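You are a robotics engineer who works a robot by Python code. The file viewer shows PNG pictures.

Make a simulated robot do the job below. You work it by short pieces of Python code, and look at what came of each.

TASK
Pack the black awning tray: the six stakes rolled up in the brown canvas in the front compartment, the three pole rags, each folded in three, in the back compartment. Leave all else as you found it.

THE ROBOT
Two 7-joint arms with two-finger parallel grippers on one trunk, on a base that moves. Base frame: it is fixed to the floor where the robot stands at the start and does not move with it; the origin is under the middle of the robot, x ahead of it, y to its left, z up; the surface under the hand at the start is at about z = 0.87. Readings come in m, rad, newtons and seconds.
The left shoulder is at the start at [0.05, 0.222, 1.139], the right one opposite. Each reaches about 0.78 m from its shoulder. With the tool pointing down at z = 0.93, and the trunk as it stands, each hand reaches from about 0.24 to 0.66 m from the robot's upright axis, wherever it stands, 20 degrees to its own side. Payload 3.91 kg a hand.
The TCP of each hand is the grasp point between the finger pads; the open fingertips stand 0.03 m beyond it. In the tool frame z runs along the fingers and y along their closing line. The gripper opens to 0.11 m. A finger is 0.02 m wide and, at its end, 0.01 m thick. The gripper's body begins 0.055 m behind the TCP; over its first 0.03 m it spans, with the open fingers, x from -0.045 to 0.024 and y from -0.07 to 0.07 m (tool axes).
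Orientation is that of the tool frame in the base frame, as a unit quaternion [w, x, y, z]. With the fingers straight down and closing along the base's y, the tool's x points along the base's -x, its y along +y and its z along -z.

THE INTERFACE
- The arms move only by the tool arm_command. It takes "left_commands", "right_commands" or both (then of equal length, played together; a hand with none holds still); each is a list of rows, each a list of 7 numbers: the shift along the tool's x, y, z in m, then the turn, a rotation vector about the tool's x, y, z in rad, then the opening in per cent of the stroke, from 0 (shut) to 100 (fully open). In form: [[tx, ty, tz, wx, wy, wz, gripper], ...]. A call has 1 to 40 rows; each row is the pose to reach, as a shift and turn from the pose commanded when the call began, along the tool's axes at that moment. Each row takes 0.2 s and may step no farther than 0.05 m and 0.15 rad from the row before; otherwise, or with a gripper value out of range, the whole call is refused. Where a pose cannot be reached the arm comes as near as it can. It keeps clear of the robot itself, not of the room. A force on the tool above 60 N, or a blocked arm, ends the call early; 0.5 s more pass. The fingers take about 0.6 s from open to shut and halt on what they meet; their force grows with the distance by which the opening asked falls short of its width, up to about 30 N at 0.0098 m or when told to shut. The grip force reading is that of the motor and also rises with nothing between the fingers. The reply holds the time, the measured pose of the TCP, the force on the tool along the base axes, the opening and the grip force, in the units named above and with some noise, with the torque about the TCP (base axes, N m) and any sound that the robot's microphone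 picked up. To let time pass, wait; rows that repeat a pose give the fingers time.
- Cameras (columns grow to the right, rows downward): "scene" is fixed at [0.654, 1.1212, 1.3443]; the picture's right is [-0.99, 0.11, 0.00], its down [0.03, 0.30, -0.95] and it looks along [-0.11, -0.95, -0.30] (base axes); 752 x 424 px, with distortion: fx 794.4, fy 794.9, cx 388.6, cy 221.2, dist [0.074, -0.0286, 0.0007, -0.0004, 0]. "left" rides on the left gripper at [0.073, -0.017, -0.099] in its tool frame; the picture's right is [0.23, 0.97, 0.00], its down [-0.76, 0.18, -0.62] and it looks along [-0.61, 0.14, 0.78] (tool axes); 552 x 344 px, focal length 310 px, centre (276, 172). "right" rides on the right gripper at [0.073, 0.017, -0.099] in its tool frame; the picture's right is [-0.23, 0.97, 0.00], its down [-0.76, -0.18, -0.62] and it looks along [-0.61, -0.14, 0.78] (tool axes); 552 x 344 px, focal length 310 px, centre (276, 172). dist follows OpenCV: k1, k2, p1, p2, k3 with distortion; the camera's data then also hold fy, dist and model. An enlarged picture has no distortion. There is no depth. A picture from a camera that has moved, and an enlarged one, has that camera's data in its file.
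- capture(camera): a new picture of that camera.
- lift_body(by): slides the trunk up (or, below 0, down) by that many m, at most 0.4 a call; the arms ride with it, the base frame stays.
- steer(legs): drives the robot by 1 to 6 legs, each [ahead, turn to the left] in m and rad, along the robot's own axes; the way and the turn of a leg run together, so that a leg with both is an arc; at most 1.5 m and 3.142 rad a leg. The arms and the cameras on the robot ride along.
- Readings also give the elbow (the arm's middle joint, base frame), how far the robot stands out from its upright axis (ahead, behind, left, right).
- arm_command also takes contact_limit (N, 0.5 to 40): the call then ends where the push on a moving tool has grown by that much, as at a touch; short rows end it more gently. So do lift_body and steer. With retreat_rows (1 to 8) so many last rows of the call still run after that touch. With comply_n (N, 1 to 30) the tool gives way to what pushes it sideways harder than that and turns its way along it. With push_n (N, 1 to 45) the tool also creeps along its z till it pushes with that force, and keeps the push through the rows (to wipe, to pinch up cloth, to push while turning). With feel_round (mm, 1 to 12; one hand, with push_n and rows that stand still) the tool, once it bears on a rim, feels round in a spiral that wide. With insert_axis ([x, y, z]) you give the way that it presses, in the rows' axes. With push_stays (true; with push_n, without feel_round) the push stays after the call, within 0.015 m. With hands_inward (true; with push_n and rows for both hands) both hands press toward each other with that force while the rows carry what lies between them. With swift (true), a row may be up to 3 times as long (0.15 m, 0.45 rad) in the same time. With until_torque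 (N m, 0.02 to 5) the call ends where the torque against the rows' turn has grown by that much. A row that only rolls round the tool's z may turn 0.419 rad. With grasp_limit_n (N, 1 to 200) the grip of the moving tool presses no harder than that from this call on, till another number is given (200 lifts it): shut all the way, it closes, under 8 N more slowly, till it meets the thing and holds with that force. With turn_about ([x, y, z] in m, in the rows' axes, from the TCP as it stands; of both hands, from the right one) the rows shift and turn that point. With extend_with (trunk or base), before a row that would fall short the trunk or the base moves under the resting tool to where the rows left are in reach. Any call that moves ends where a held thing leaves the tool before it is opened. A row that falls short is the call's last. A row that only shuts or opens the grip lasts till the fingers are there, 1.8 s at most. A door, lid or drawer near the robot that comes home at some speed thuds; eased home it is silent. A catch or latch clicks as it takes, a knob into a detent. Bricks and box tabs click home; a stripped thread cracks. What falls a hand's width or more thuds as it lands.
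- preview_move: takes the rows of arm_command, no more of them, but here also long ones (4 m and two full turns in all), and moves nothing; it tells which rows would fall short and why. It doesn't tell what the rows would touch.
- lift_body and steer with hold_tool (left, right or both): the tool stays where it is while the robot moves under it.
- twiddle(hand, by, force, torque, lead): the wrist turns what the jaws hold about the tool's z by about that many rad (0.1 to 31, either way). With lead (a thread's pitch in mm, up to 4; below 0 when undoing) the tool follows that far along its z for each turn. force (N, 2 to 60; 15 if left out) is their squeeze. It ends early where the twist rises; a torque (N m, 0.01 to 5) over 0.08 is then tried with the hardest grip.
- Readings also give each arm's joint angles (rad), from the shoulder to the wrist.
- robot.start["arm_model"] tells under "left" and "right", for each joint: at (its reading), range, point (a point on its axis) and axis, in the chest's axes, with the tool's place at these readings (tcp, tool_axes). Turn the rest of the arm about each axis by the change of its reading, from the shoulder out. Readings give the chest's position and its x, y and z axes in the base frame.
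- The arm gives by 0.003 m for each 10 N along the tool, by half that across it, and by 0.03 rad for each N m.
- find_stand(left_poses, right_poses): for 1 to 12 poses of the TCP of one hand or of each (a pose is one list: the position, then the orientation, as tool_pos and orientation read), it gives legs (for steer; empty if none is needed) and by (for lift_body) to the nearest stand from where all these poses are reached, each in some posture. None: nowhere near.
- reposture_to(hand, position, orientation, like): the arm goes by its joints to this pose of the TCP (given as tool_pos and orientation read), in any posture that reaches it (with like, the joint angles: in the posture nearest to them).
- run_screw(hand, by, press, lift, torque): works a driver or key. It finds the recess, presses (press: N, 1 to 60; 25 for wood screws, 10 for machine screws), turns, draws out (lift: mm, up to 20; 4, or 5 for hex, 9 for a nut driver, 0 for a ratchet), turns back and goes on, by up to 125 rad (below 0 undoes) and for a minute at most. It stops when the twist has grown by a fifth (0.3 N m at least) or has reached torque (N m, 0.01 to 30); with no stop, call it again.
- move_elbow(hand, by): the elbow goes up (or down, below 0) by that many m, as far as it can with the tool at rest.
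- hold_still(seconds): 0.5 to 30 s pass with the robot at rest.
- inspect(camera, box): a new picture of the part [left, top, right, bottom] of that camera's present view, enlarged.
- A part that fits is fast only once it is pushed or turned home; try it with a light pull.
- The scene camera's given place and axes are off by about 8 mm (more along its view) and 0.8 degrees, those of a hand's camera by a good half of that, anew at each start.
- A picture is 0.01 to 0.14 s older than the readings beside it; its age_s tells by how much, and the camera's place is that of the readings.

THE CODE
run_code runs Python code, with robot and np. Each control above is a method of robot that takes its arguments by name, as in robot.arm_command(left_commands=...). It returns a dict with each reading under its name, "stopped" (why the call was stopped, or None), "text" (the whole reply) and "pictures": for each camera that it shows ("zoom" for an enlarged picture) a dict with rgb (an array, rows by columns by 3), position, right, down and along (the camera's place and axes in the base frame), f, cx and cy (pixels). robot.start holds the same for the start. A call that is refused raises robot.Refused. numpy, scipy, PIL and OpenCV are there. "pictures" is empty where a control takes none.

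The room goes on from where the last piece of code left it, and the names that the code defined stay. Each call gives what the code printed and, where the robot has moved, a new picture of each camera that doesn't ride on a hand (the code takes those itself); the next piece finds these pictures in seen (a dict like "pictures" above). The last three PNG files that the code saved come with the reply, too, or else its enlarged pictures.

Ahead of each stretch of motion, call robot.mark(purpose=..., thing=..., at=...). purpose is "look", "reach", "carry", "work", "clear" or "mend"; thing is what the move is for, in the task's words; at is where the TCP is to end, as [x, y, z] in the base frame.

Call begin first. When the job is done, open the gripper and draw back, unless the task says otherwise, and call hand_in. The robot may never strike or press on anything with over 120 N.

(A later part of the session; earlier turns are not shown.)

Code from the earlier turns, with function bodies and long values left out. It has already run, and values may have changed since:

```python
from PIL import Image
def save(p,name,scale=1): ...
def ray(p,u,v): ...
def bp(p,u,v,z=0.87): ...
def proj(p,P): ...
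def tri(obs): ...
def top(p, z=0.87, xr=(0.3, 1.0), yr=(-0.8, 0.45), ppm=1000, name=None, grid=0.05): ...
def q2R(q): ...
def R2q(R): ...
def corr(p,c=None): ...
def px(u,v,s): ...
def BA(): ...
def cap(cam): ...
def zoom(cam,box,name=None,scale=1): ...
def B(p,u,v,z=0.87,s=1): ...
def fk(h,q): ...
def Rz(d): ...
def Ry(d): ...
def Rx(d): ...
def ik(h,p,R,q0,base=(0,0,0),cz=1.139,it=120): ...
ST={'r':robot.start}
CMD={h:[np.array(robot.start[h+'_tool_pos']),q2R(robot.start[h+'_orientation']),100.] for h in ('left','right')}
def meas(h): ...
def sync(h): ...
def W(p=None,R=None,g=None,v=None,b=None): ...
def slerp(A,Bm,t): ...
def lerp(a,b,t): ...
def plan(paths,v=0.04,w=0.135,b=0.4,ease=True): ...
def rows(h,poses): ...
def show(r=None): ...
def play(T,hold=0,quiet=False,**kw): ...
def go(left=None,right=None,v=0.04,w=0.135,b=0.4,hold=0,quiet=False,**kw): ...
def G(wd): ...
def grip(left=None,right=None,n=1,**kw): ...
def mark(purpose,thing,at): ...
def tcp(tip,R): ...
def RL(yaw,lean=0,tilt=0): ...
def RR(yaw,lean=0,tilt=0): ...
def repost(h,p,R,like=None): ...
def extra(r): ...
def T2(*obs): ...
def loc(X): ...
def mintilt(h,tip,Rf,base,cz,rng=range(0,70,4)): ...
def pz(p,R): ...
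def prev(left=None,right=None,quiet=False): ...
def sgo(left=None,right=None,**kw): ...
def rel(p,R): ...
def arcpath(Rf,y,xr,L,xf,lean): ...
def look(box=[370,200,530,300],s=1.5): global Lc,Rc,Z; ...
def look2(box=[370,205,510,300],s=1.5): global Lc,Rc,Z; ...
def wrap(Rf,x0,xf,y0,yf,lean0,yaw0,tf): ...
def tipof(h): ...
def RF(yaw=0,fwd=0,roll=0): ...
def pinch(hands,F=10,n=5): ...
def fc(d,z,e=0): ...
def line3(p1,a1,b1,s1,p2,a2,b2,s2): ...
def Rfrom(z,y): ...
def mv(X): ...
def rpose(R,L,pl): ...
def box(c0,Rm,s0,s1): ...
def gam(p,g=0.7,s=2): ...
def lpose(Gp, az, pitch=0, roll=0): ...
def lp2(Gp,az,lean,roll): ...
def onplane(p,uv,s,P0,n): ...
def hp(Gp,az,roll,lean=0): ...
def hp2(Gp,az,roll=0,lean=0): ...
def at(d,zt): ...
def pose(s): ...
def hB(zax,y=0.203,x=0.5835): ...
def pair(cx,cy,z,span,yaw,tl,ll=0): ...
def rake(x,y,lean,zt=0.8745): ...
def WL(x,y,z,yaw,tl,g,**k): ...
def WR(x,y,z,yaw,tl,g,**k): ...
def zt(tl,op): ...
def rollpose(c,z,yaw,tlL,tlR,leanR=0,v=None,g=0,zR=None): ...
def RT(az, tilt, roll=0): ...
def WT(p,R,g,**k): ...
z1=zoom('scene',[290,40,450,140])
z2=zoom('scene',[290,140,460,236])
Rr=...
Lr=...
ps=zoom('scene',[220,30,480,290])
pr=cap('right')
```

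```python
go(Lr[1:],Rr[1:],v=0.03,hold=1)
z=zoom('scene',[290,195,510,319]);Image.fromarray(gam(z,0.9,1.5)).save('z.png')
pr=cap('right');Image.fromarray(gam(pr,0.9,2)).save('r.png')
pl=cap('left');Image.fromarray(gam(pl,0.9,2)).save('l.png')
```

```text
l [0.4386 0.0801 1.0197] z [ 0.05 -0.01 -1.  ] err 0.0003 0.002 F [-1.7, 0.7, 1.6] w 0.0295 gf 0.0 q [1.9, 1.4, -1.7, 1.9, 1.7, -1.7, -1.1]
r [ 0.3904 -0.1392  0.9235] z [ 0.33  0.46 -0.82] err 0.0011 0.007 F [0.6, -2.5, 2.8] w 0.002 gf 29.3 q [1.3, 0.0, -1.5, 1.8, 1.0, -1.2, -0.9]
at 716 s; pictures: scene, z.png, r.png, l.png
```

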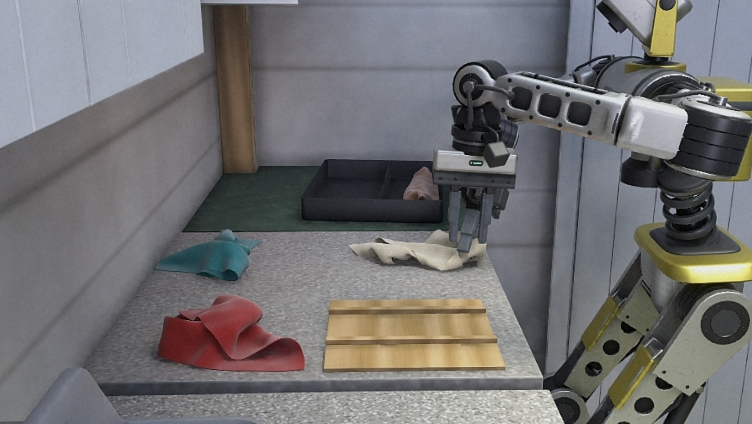

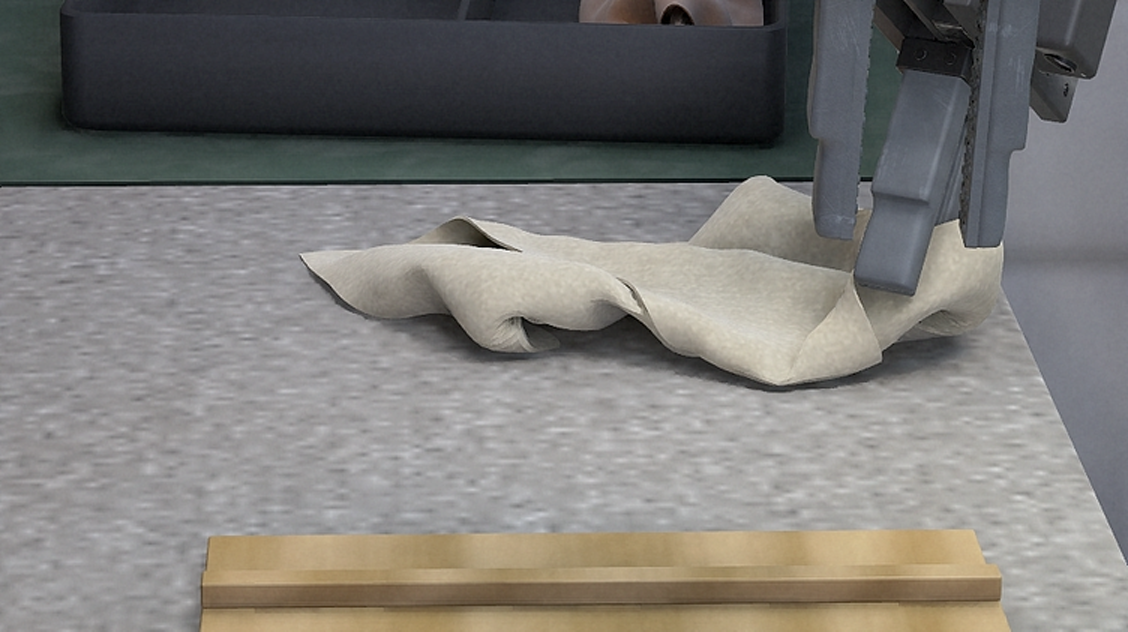

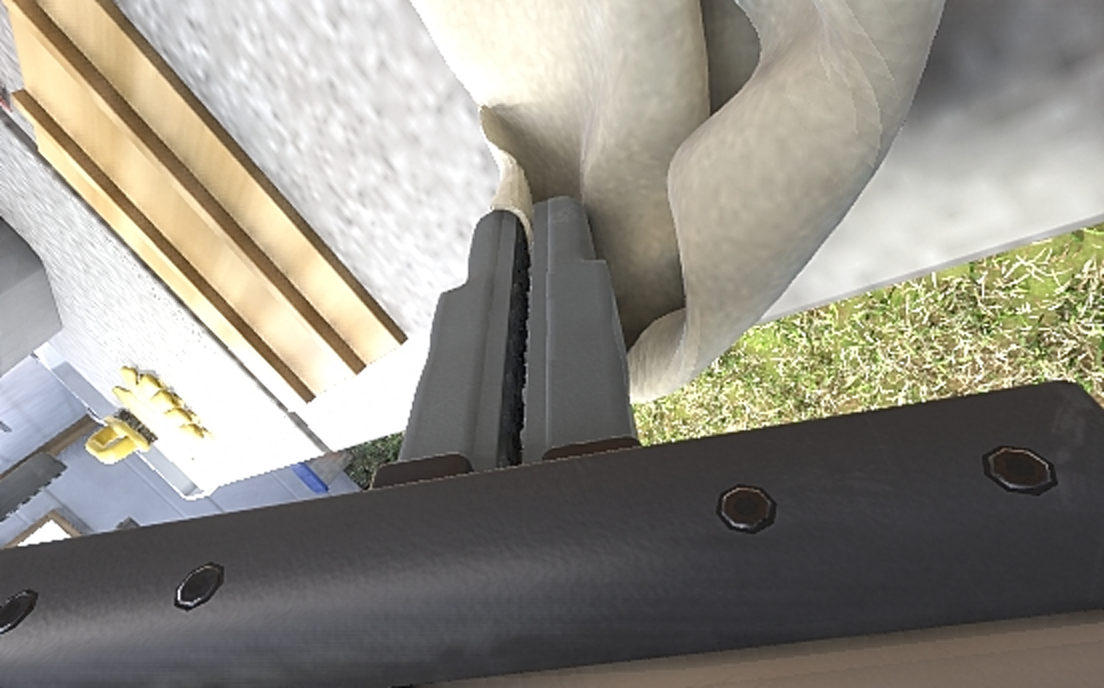

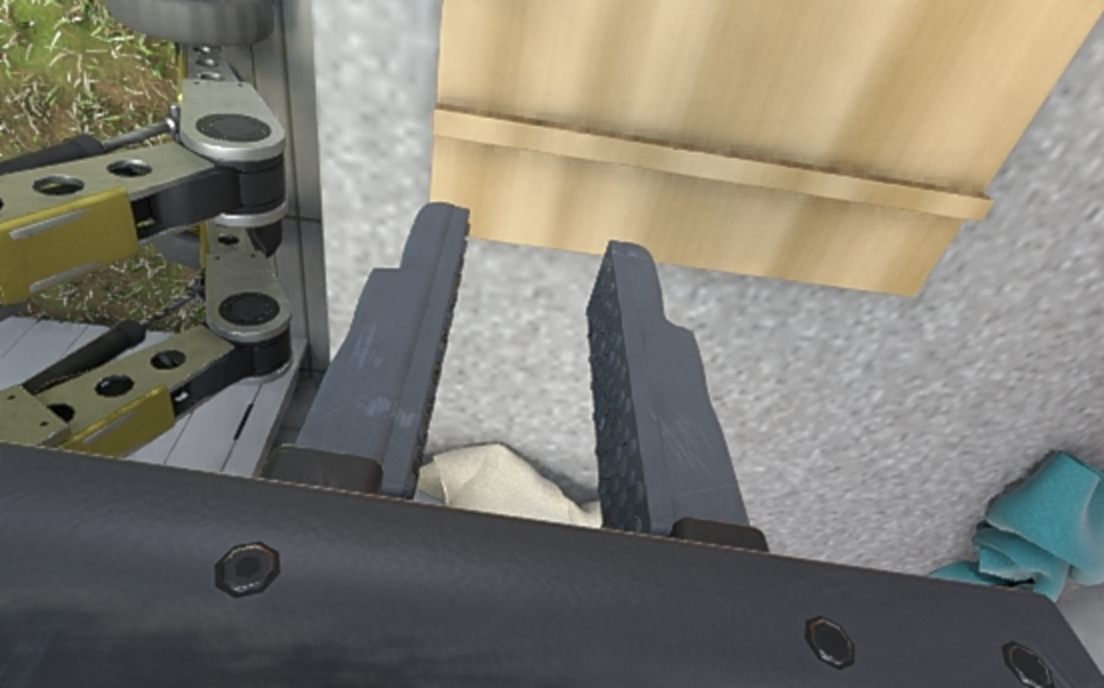

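```python
pr0,Rr0,_=CMD['right']
Rr=[W(pr0-np.array([0,0,0.008]),Rr0,G(0.018)),W(pr0+np.array([-0.005,-0.008,0.04]),Rr0,G(0.03)),WR(0.46,-0.33,0.99,0,0,G(0.06))]
Lr=[W(None,None,G(0.03)),WL(0.445,0.05,0.99,-7,-3,G(0.04)),WL(0.47,-0.11,0.99,-7,0,G(0.06))]
mark('reach','white pole rag: two neighbouring corners',Rr[-1]['p'])
sgo(Lr,Rr,v=0.035,b=0.3)
z=zoom('scene',[330,210,500,290]);Image.fromarray(gam(z,1.1,1.5)).save('z.png')
pr=cap('right');Image.fromarray(gam(pr,1.2,2)).save('r.png')
pl=cap('left');Image.fromarray(gam(pl,1.2,2)).save('l.png')
```

```text
l [ 0.4702 -0.1104  1.0195] z [-0.01 -0.   -1.  ] err 0.0007 0.007 F [0.1, 2.3, -0.2] w 0.0585 gf 0.1 q [1.9, 0.8, -1.7, 1.7, 1.8, -1.6, -0.6]
r [ 0.4598 -0.3309  1.0194] z [ 0. -0. -1.] err 0.0011 0.005 F [-0.9, 0.7, 0.6] w 0.0583 gf 0.1 q [1.6, 0.2, -1.4, 1.4, 1.6, -1.8, -0.5]
at 719 s; pictures: scene, z.png, r.png, l.png
```

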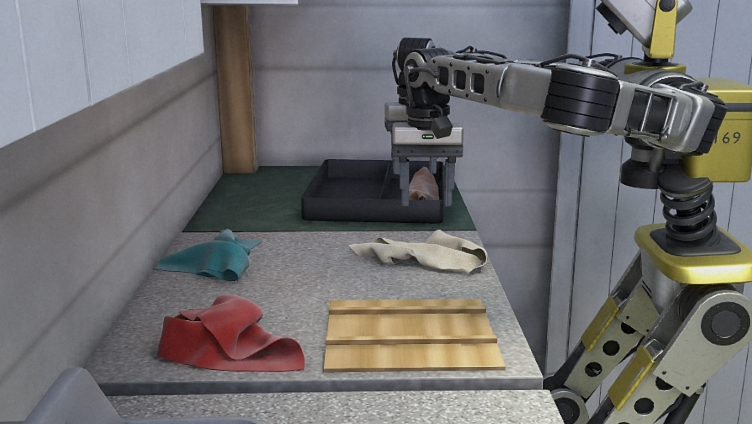

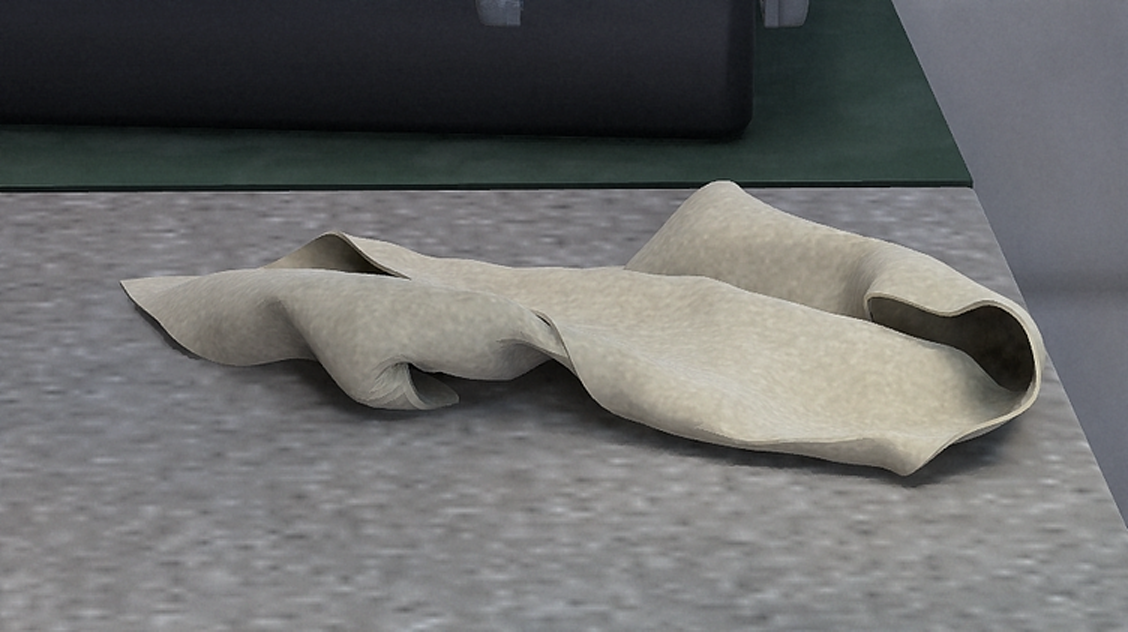

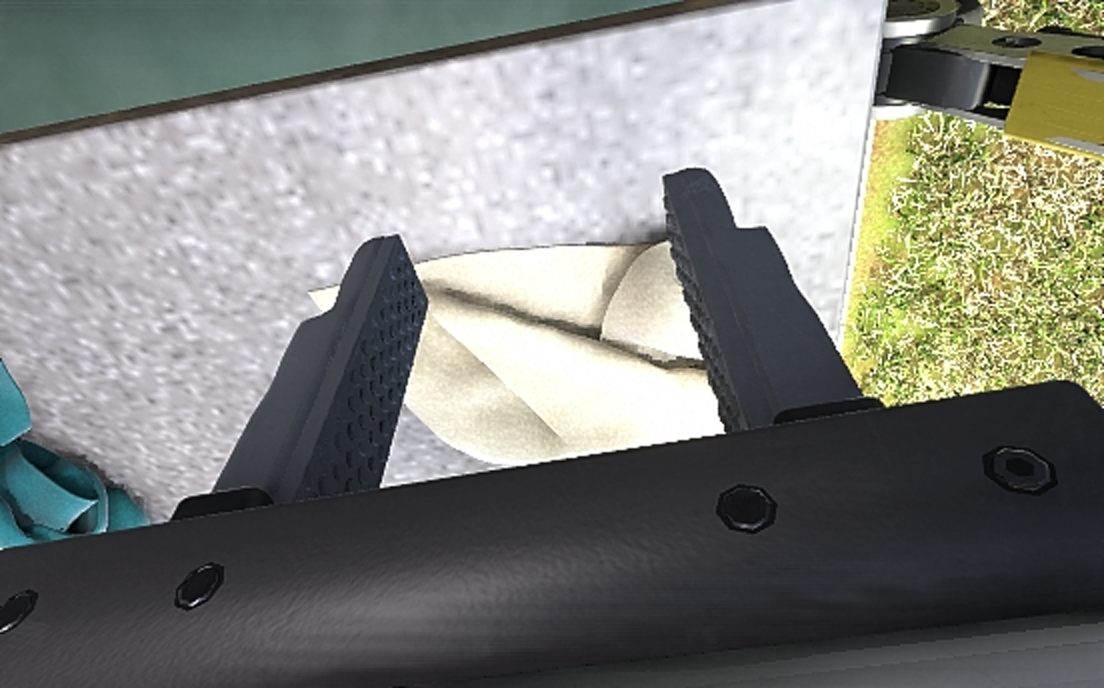

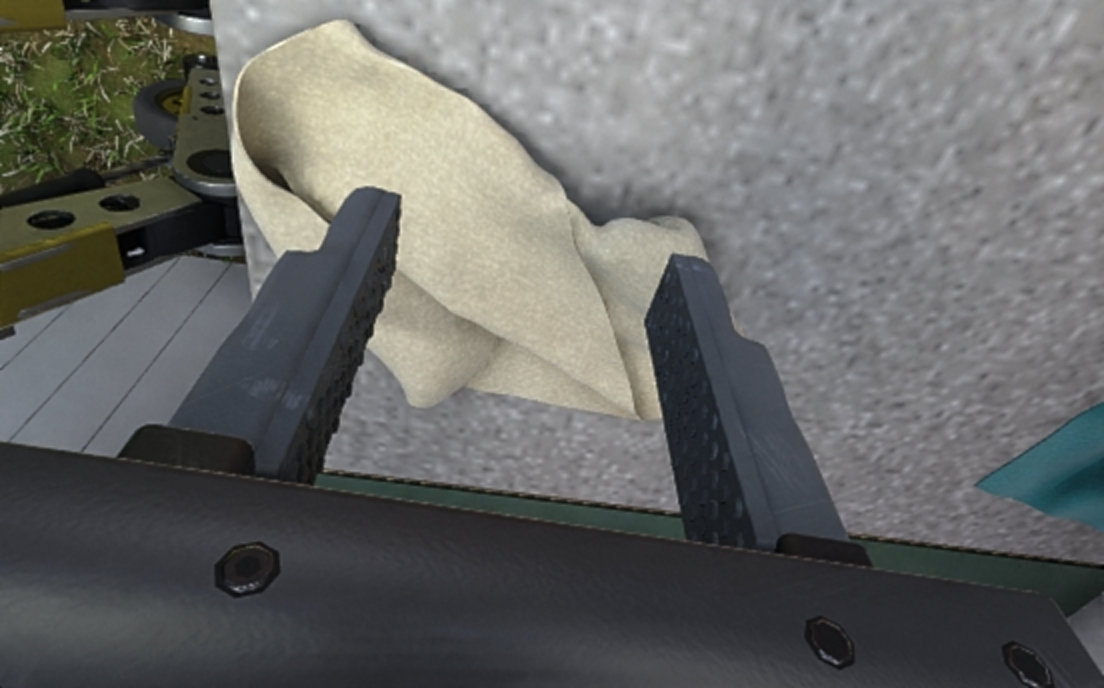

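```python
zr=zoom('right',[240,100,400,200]);Image.fromarray(gam(zr,1.8,2)).save('r.png')
zl=zoom('left',[140,100,340,225]);Image.fromarray(gam(zl,1.3,2)).save('l.png')
for uv,zz_ in [((308,292),0.875),((420,262),0.872),((520,247),0.872),((660,243),0.872),((602,343),0.878),((700,362),0.89)]: print(uv,B(pr,*uv,zz_,2))
print(T2((z,121,282,1.5),(pr,308,292,2)),T2((z,720,183,1.5),(pl,425,405,2)))
```

```text
(308, 292) [ 0.588  -0.2699  0.875 ]
(420, 262) [ 0.5331 -0.2715  0.872 ]
(520, 247) [ 0.4873 -0.2686  0.872 ]
(660, 243) [ 0.4268 -0.2564  0.872 ]
(602, 343) [ 0.4613 -0.2119  0.878 ]
(700, 362) [ 0.4176 -0.1996  0.89  ]
(array([ 0.5906, -0.2668,  0.8691]), array([0.0008, 0.0008])) (array([ 0.4269, -0.2487,  0.8987]), array([0.0012, 0.0012]))
at 719 s; pictures: r.png, l.png
```

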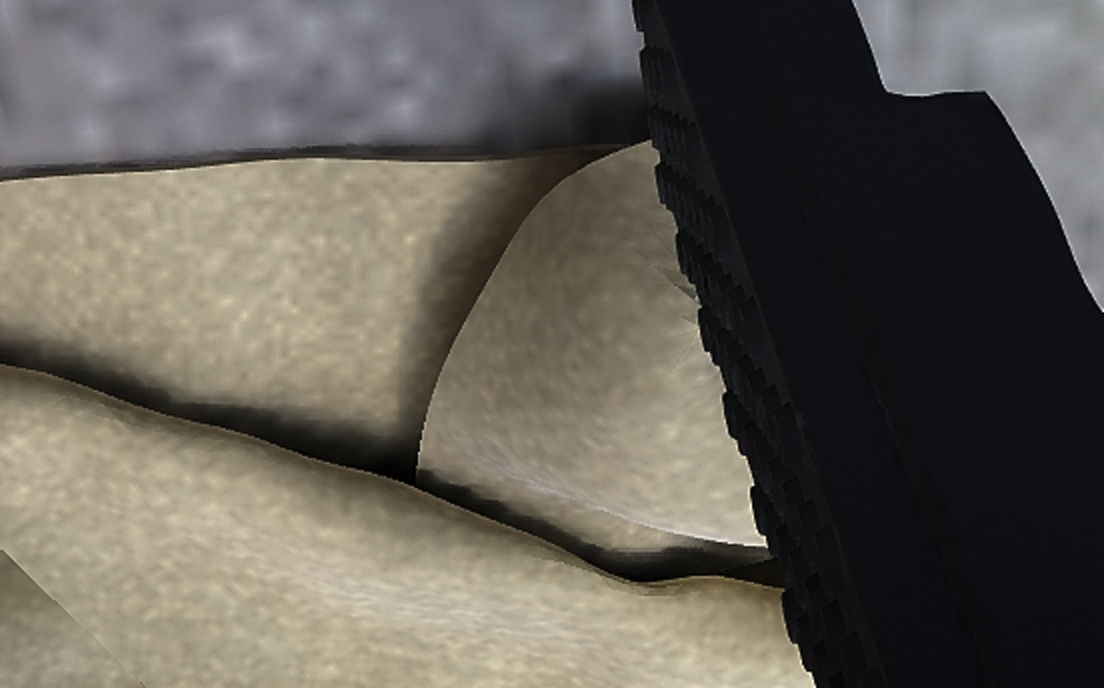

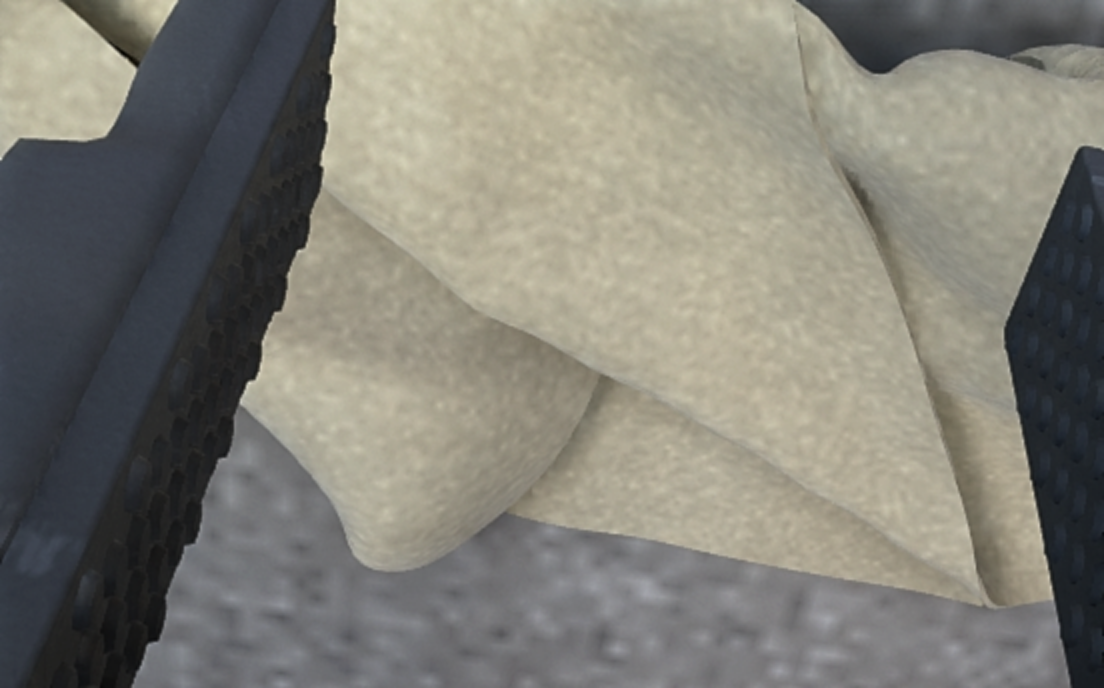

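```python
ps=cap('scene'); pl=cap('left'); pr=cap('right')
Image.fromarray(gam(ps,0.8,2)).save('s.png')
Image.fromarray(gam(pl,0.8,2)).save('l.png')
Image.fromarray(gam(pr,0.8,2)).save('r.png')
```

```text
at 719 s; pictures: s.png, l.png, r.png
```

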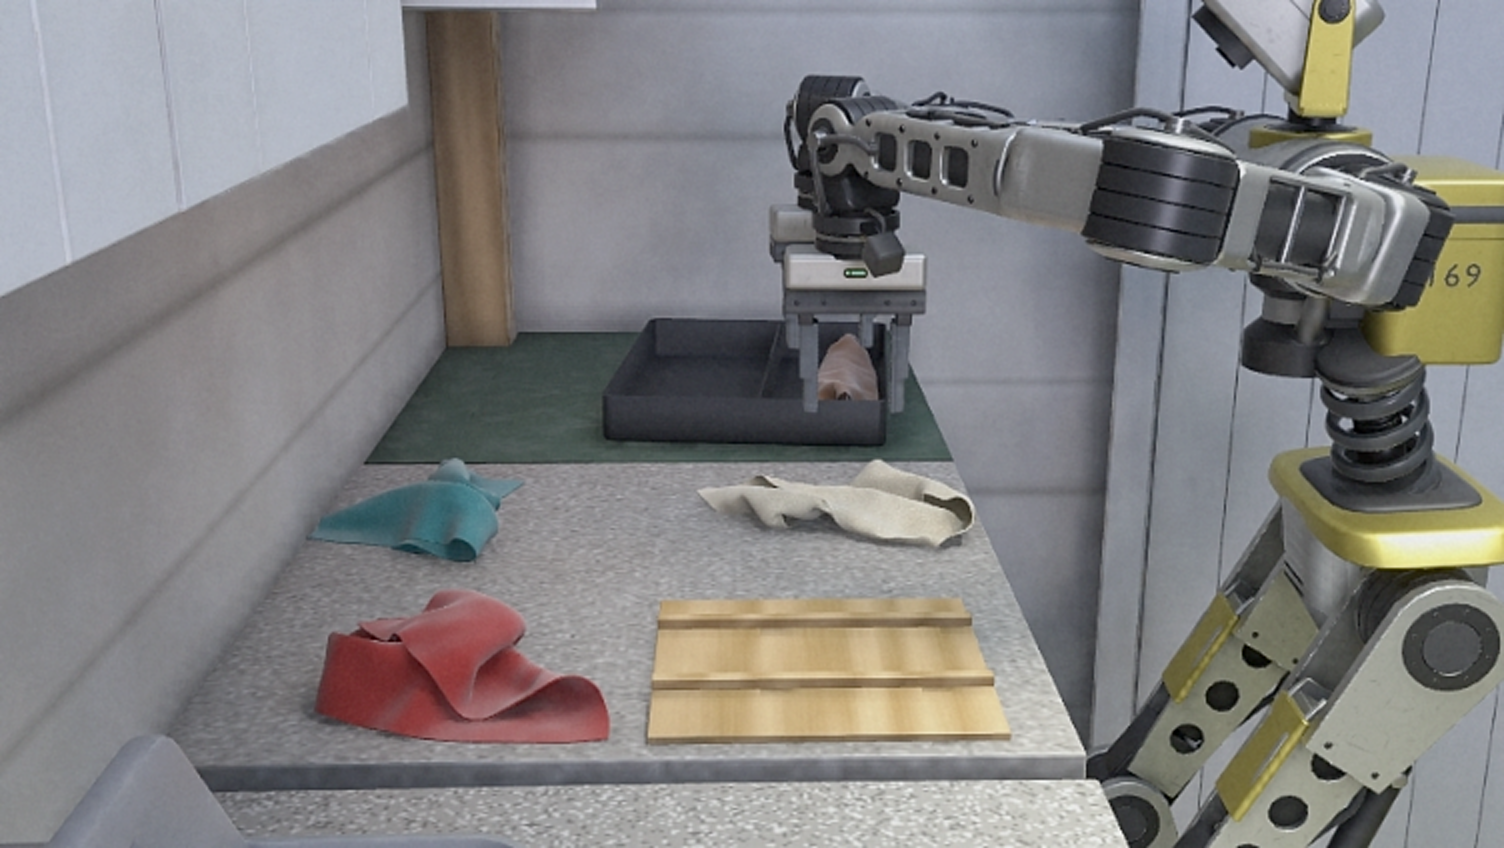

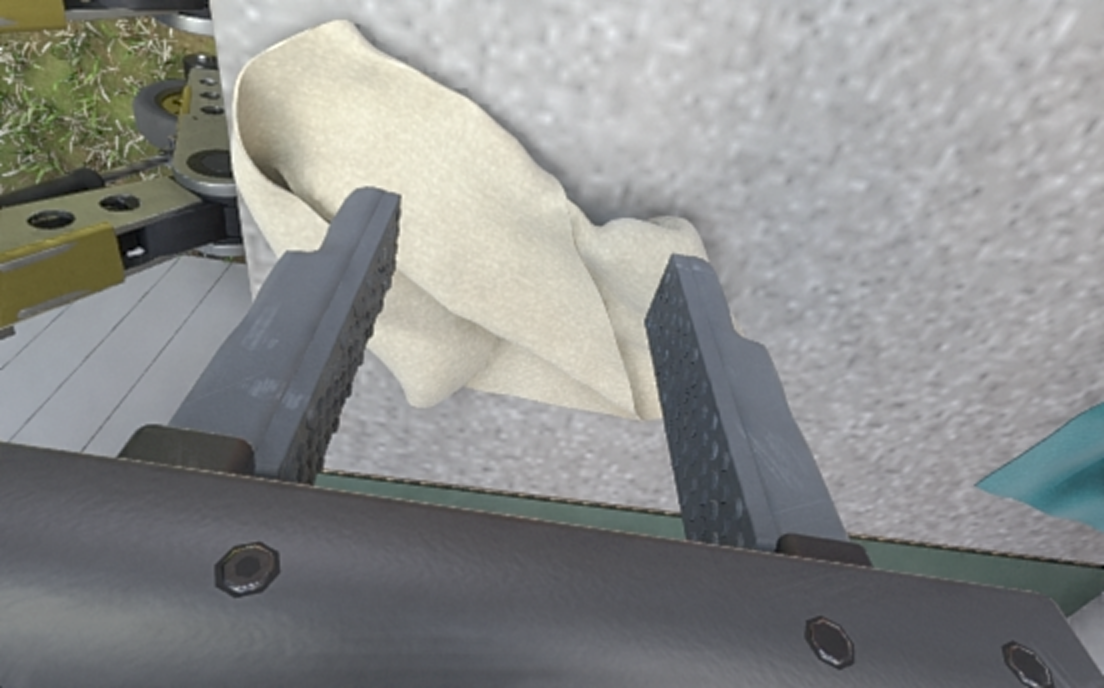

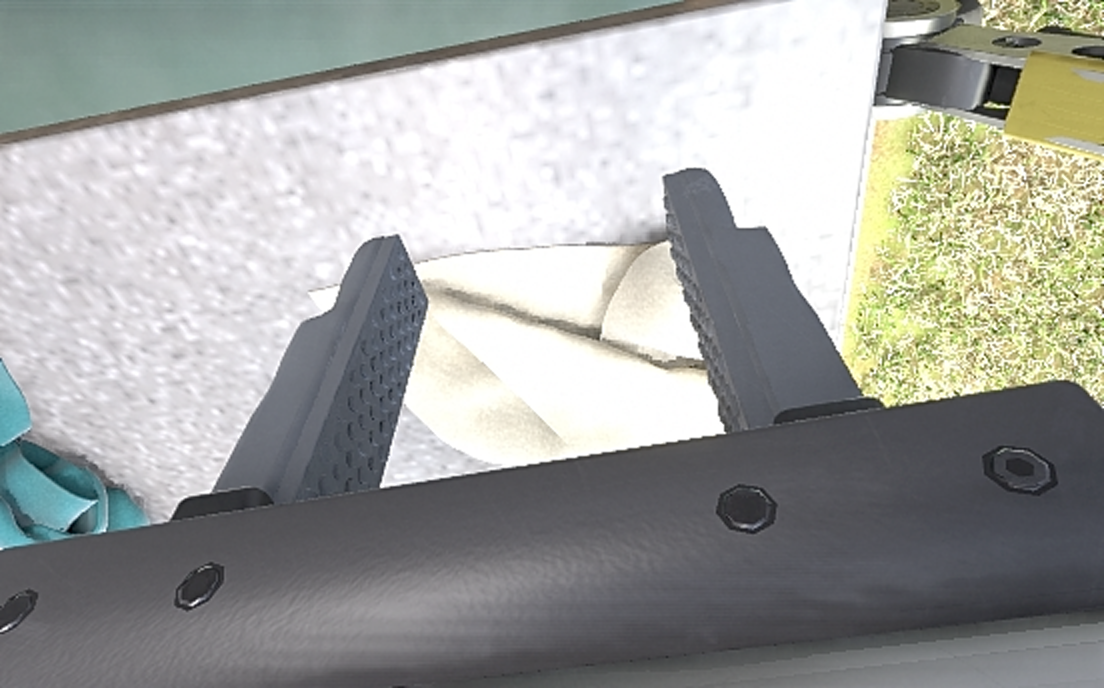

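```python
zr=zoom('right',[130,95,370,245]); Image.fromarray(gam(zr,1.8,2)).save('zr.png')
zs=zoom('scene',[335,205,505,300]); Image.fromarray(gam(zs,0.9,1.5)).save('zs.png')
im=top(corr(pr),0.872,(0.34,0.66),(-0.36,-0.08),2800,None,0.02); Image.fromarray(((im/255.)**1.8*255).astype(np.uint8)).save('t.png')
for h in ('left','right'):
    m=robot.start['arm_model'][h]
    print(h,[np.round(j['range'],2).tolist() for j in (m['joints'] if 'joints' in m else m) if isinstance(j,dict)])
    print(np.round(ST['r'][h+'_joints'],2) if h+'_joints' in ST['r'] else [k for k in ST['r']])
```

```text
left []
['stopped', 'text', 'time_s', 'left_tool_pos', 'left_orientation', 'left_wrist_force', 'left_moment', 'left_gripper_width', 'left_finger_force', 'left_joint angles', 'left_elbow', 'right_tool_pos', 'right_orientation', 'right_wrist_force', 'right_moment', 'right_gripper_width', 'right_finger_force', 'right_joint angles', 'right_elbow', "left joints allow a turn about the tool's z of", "right joints allow a turn about the tool's z of", 'trunk travel left (down, up)', 'robot x, y, heading', 'stands out', 'chest position', 'chest axes', 'pictures']
right []
['stopped', 'text', 'time_s', 'left_tool_pos', 'left_orientation', 'left_wrist_force', 'left_moment', 'left_gripper_width', 'left_finger_force', 'left_joint angles', 'left_elbow', 'right_tool_pos', 'right_orientation', 'right_wrist_force', 'right_moment', 'right_gripper_width', 'right_finger_force', 'right_joint angles', 'right_elbow', "left joints allow a turn about the tool's z of", "right joints allow a turn about the tool's z of", 'trunk travel left (down, up)', 'robot x, y, heading', 'stands out', 'chest position', 'chest axes', 'pictures']
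at 719 s; pictures: zr.png, zs.png, t.png
```

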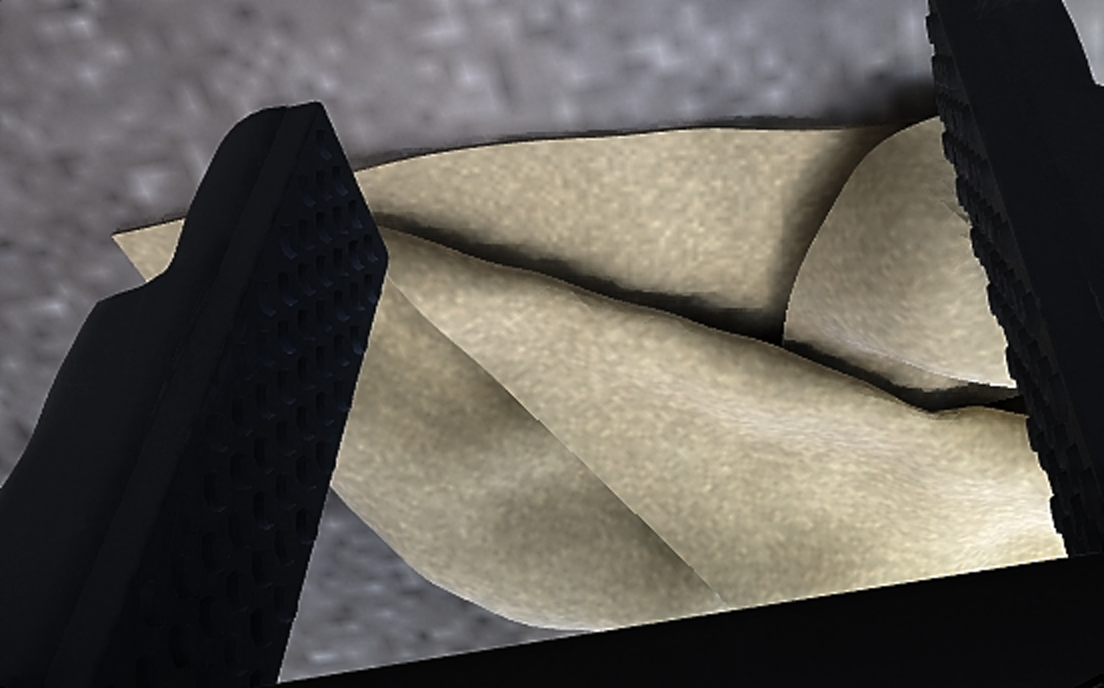

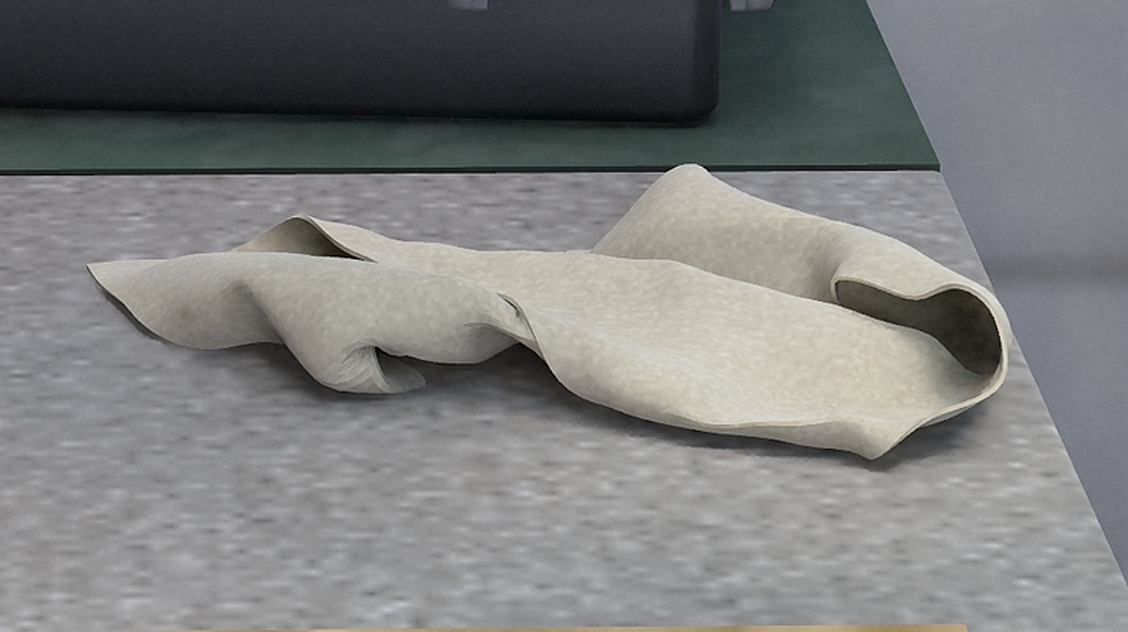

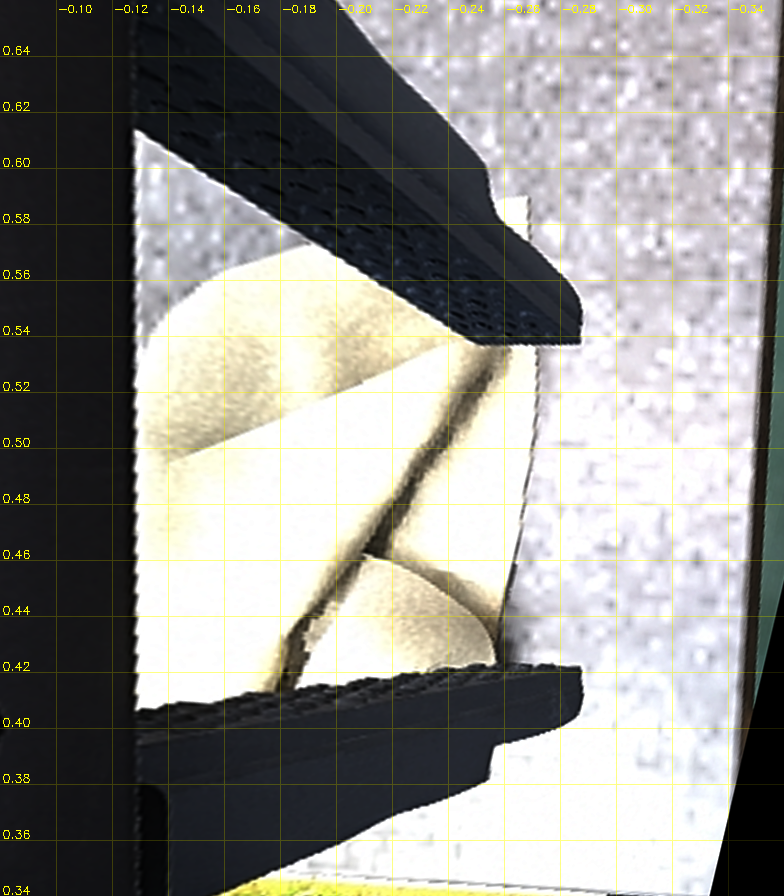

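```python
print(T2((zr,112,234,2),(zs,87,264,1.5)), B(zr,112,234,0.872,2), B(zs,87,264,0.872,1.5))
print(robot.start['arm_model']['left'].keys() if hasattr(robot.start['arm_model']['left'],'keys') else None)
for h in ('left','right'):
    m=robot.start['arm_model'][h]
    print(h, m.get('range'), ST['r'][h+'_joint angles'], ST['r'][h+" joints allow a turn about the tool's z of"], ST['r'][h+'_elbow'])
print(ST['r']['trunk travel left (down, up)'])
def U(az): return np.array([np.cos(np.radians(az)),np.sin(np.radians(az)),0])
C=np.array([0.590,-0.268,0.872]); c=C-U(-38)*0.015
Lp=[WL(0.55,-0.21,0.97,-25,0,G(0.04)),WL(c[0],c[1],0.905,-38,1.2,G(0.034))]
Rp=[WR(0.45,-0.35,1.0,-8,0,G(0.058),lean=12),WR(0.45,-0.36,1.01,-15,0,G(0.058),lean=25)]
prev(Lp,Rp)
prev(Lp+[WL(c[0],c[1],0.87,-38,1.2,G(0.034)),WL(0.56,-0.2,1.05,-38,-8,0),WL(0.57,-0.13,1.23,-38,-20,0)],Rp+[W(),WR(0.46,-0.33,1.02,-25,0,G(0.058),lean=40),WR(0.48,-0.25,1.03,-35,0,G(0.058),lean=55)])
```

```text
(array([ 0.5906, -0.2667,  0.8695]), array([0.0006, 0.0006])) [ 0.5897 -0.2681  0.872 ] [ 0.5904 -0.2585  0.872 ]
dict_keys(['at', 'range', 'point', 'axis', 'slides', 'tcp', 'tool_axes'])
left [[-1.15192, 2.96706], [-0.40143, 2.56563], [-2.56563, 2.56563], [0.03491, 2.51327], [-2.86234, 2.86234], [-2.00713, 2.00713], [-3.00197, 3.00197]] [1.864, 0.806, -1.71, 1.742, 1.789, -1.609, -0.644] [2.269, -3.665] [0.31, 0.129, 1.194]
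right [[-1.15192, 2.96706], [-0.40143, 2.56563], [-2.56563, 2.56563], [0.03491, 2.51327], [-2.86234, 2.86234], [-2.00713, 2.00713], [-3.00197, 3.00197]] [1.609, 0.225, -1.368, 1.421, 1.573, -1.789, -0.489] [3.491, -2.443] [0.309, -0.569, 1.148]
[-0.378, 0.105]
every row is in reach
every row is in reach
at 719 s; pictures: scene
```

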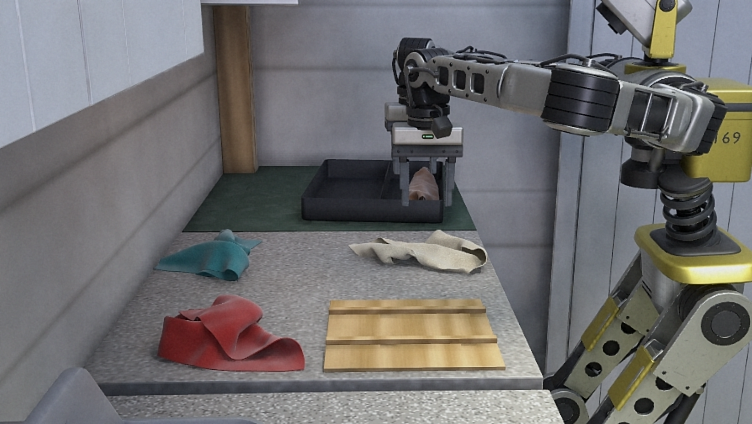

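```python
mark('reach','white pole rag',tcp([c[0],c[1],0.872],RL(-38)))
sgo(Lp,Rp)
pl=cap('left'); pr=cap('right')
Image.fromarray(gam(pl,1.2,2)).save('l.png')
zs=zoom('scene',[320,195,490,290]); Image.fromarray(gam(zs,0.9,1.5)).save('zs.png')
print(ST['r']['right_elbow'])
```

```text
l [ 0.5777 -0.259   0.9337] z [-0.02  0.01 -1.  ] err 0.0016 0.003 F [-2.9, 2.2, 1.0] w 0.0343 gf 0.0 q [1.6, 0.1, -1.7, 0.8, 1.7, -1.5, -1.4]
r [ 0.4467 -0.3727  1.0365] z [ 0.11  0.41 -0.91] err 0.0008 0.004 F [-1.3, -1.6, 1.6] w 0.0583 gf 0.0 q [1.4, 0.6, -1.2, 1.7, 1.6, -1.5, -0.3]
[0.261, -0.665, 1.109]
at 720 s; pictures: scene, l.png, zs.png
```

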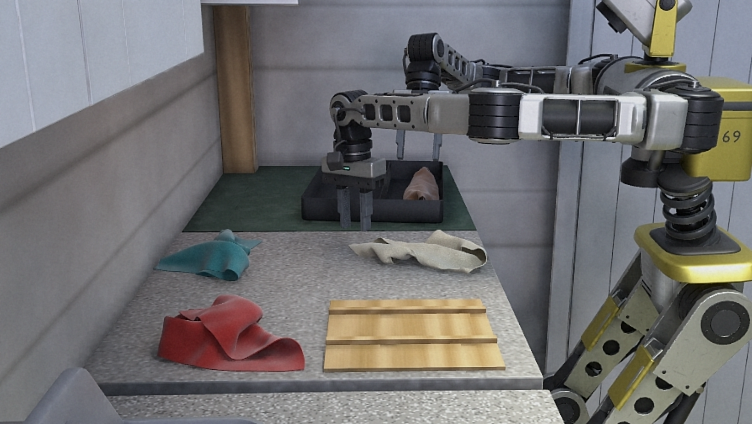

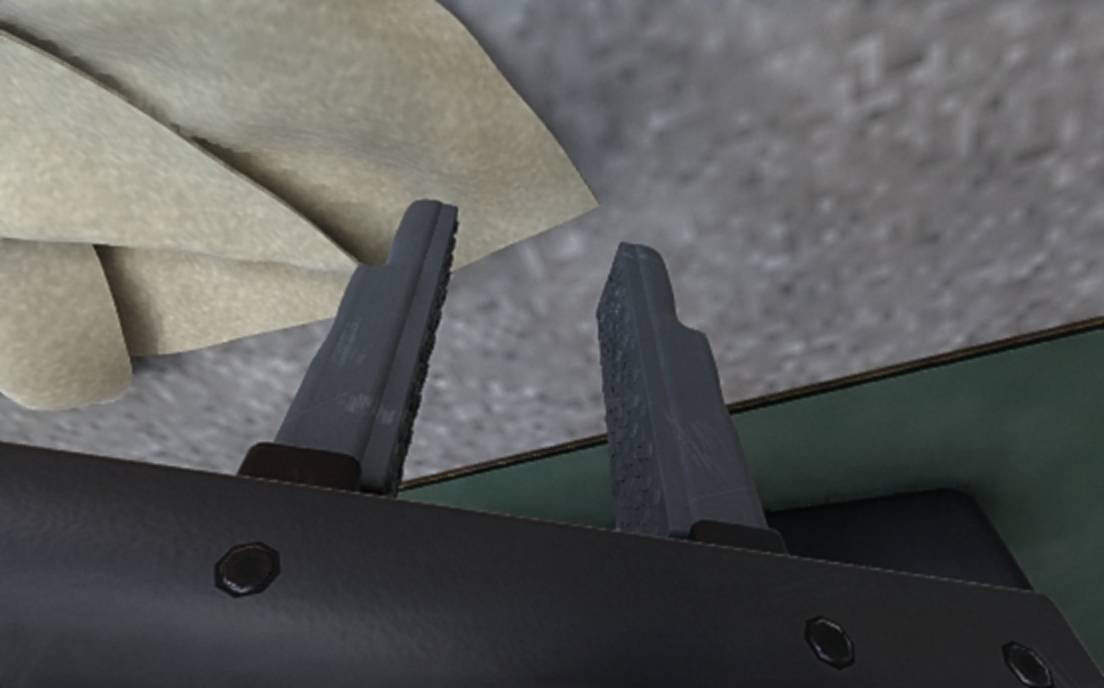

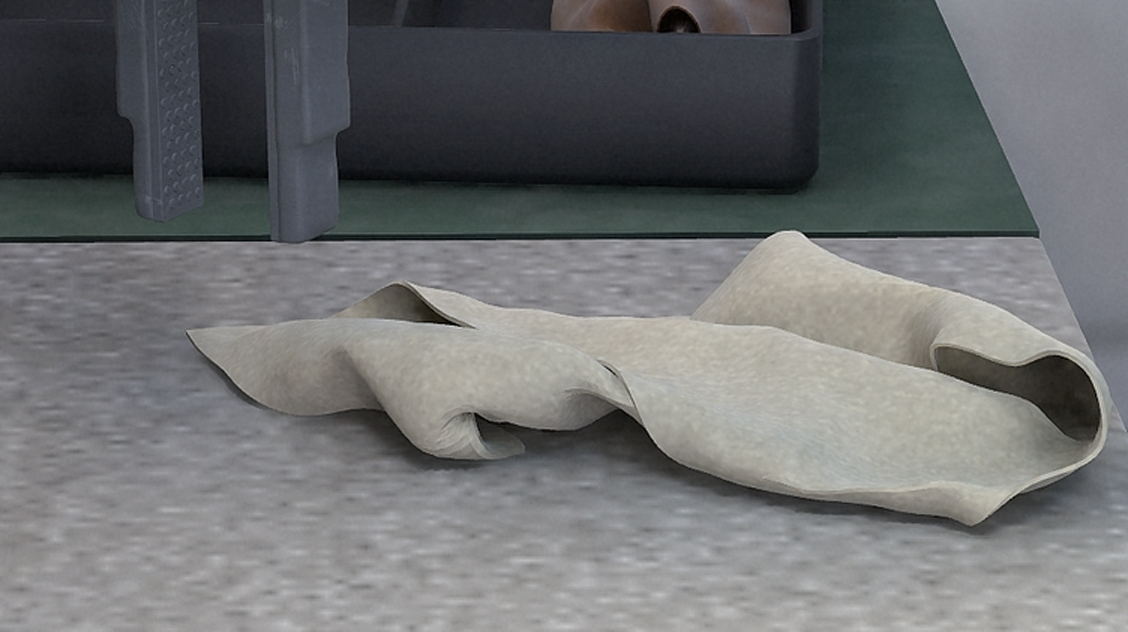

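```python
C=B(pl,598,205,0.872,2); print(C, T2((pl,598,205,2),(zs,187,330,1.5)))
assert np.linalg.norm(C[:2]-[0.590,-0.268])<0.006
c=C-U(-38)*0.0155
sgo([WL(c[0],c[1],0.8725,-38,1.2,G(0.034),v=0.025)],quiet=True)
pinch(['left'],9,4)
mark('carry','white pole rag',tcp([0.57,-0.13,1.23],RL(-38,0,-20)))
sgo([WL(c[0]-0.003,c[1]+0.006,0.93,-38,0,0)])
pl=cap('left'); Image.fromarray(gam(pl,1.2,2)).save('l.png')
zs=zoom('scene',[320,175,510,290]); Image.fromarray(gam(zs,0.9,1.5)).save('zs.png')
```

```text
[ 0.589 -0.266  0.872] (array([ 0.5893, -0.2673,  0.8691]), array([0.0006, 0.0006]))
l [ 0.5773 -0.2572  0.9009] z [-0.02  0.01 -1.  ] err 0.0072 0.002 F [-1.7, 0.5, 9.0] w 0.0 gf 23.4 q [1.6, 0.1, -1.8, 0.8, 1.7, -1.4, -1.4]
r [ 0.4462 -0.3728  1.0372] z [ 0.11  0.4  -0.91] err 0.0008 0.004 F [-0.8, -0.9, 2.0] w 0.0583 gf 0.0 q [1.4, 0.6, -1.2, 1.7, 1.6, -1.5, -0.3]
l [ 0.5739 -0.2502  0.9638] z [ 0.  0. -1.] err 0.0038 0.003 F [-0.4, -0.2, 1.0] w 0.0 gf 23.1 q [1.7, 0.2, -1.7, 1.0, 1.7, -1.5, -1.4]
r [ 0.4467 -0.3729  1.0364] z [ 0.11  0.4  -0.91] err 0.0010 0.006 F [0.3, -0.7, 1.1] w 0.0583 gf 0.0 q [1.4, 0.6, -1.2, 1.7, 1.6, -1.5, -0.3]
at 724 s; pictures: scene, l.png, zs.png
```

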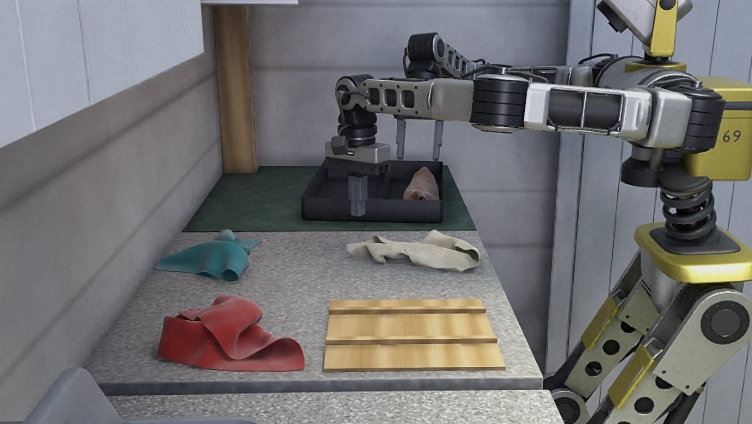

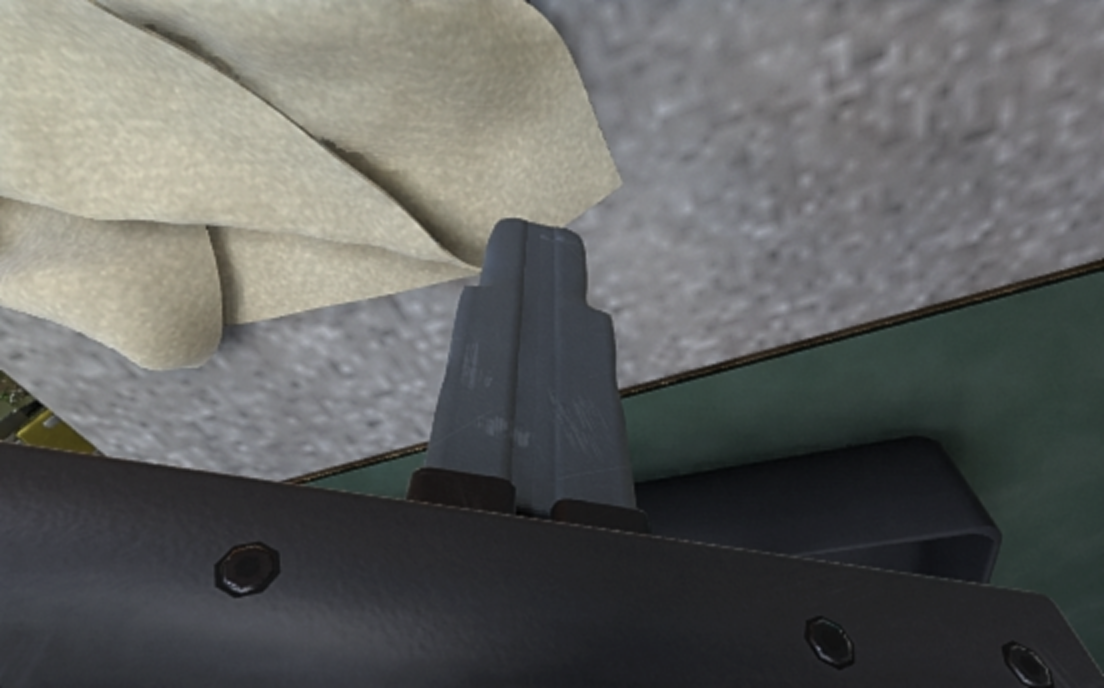

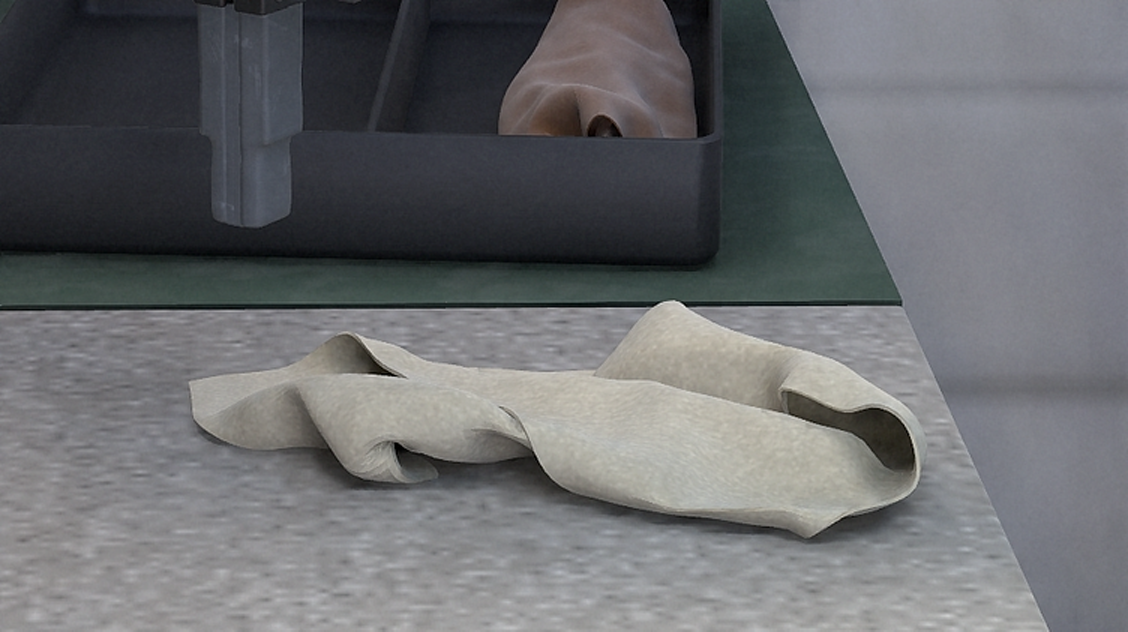

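```python
sync('left')
print(T2((pl,622,184,2),(zs,189,380,1.5)), B(pl,622,184,0.872,2))
pr=cap('right'); Image.fromarray(gam(pr,1.5,2)).save('r.png')
im=top(corr(pl),0.872,(0.48,0.64),(-0.32,-0.14),5000,None,0.01); Image.fromarray(((im/255.)**1.2*255).astype(np.uint8)).save('t.png')
zs2=zoom('scene',[335,225,410,267]); Image.fromarray(gam(zs2,0.9,1.5)).save('zs.png')
```

```text
(array([ 0.5923, -0.2702,  0.8691]), array([0.0003, 0.0003])) [ 0.5922 -0.2689  0.872 ]
at 724 s; pictures: r.png, t.png, zs.png
```

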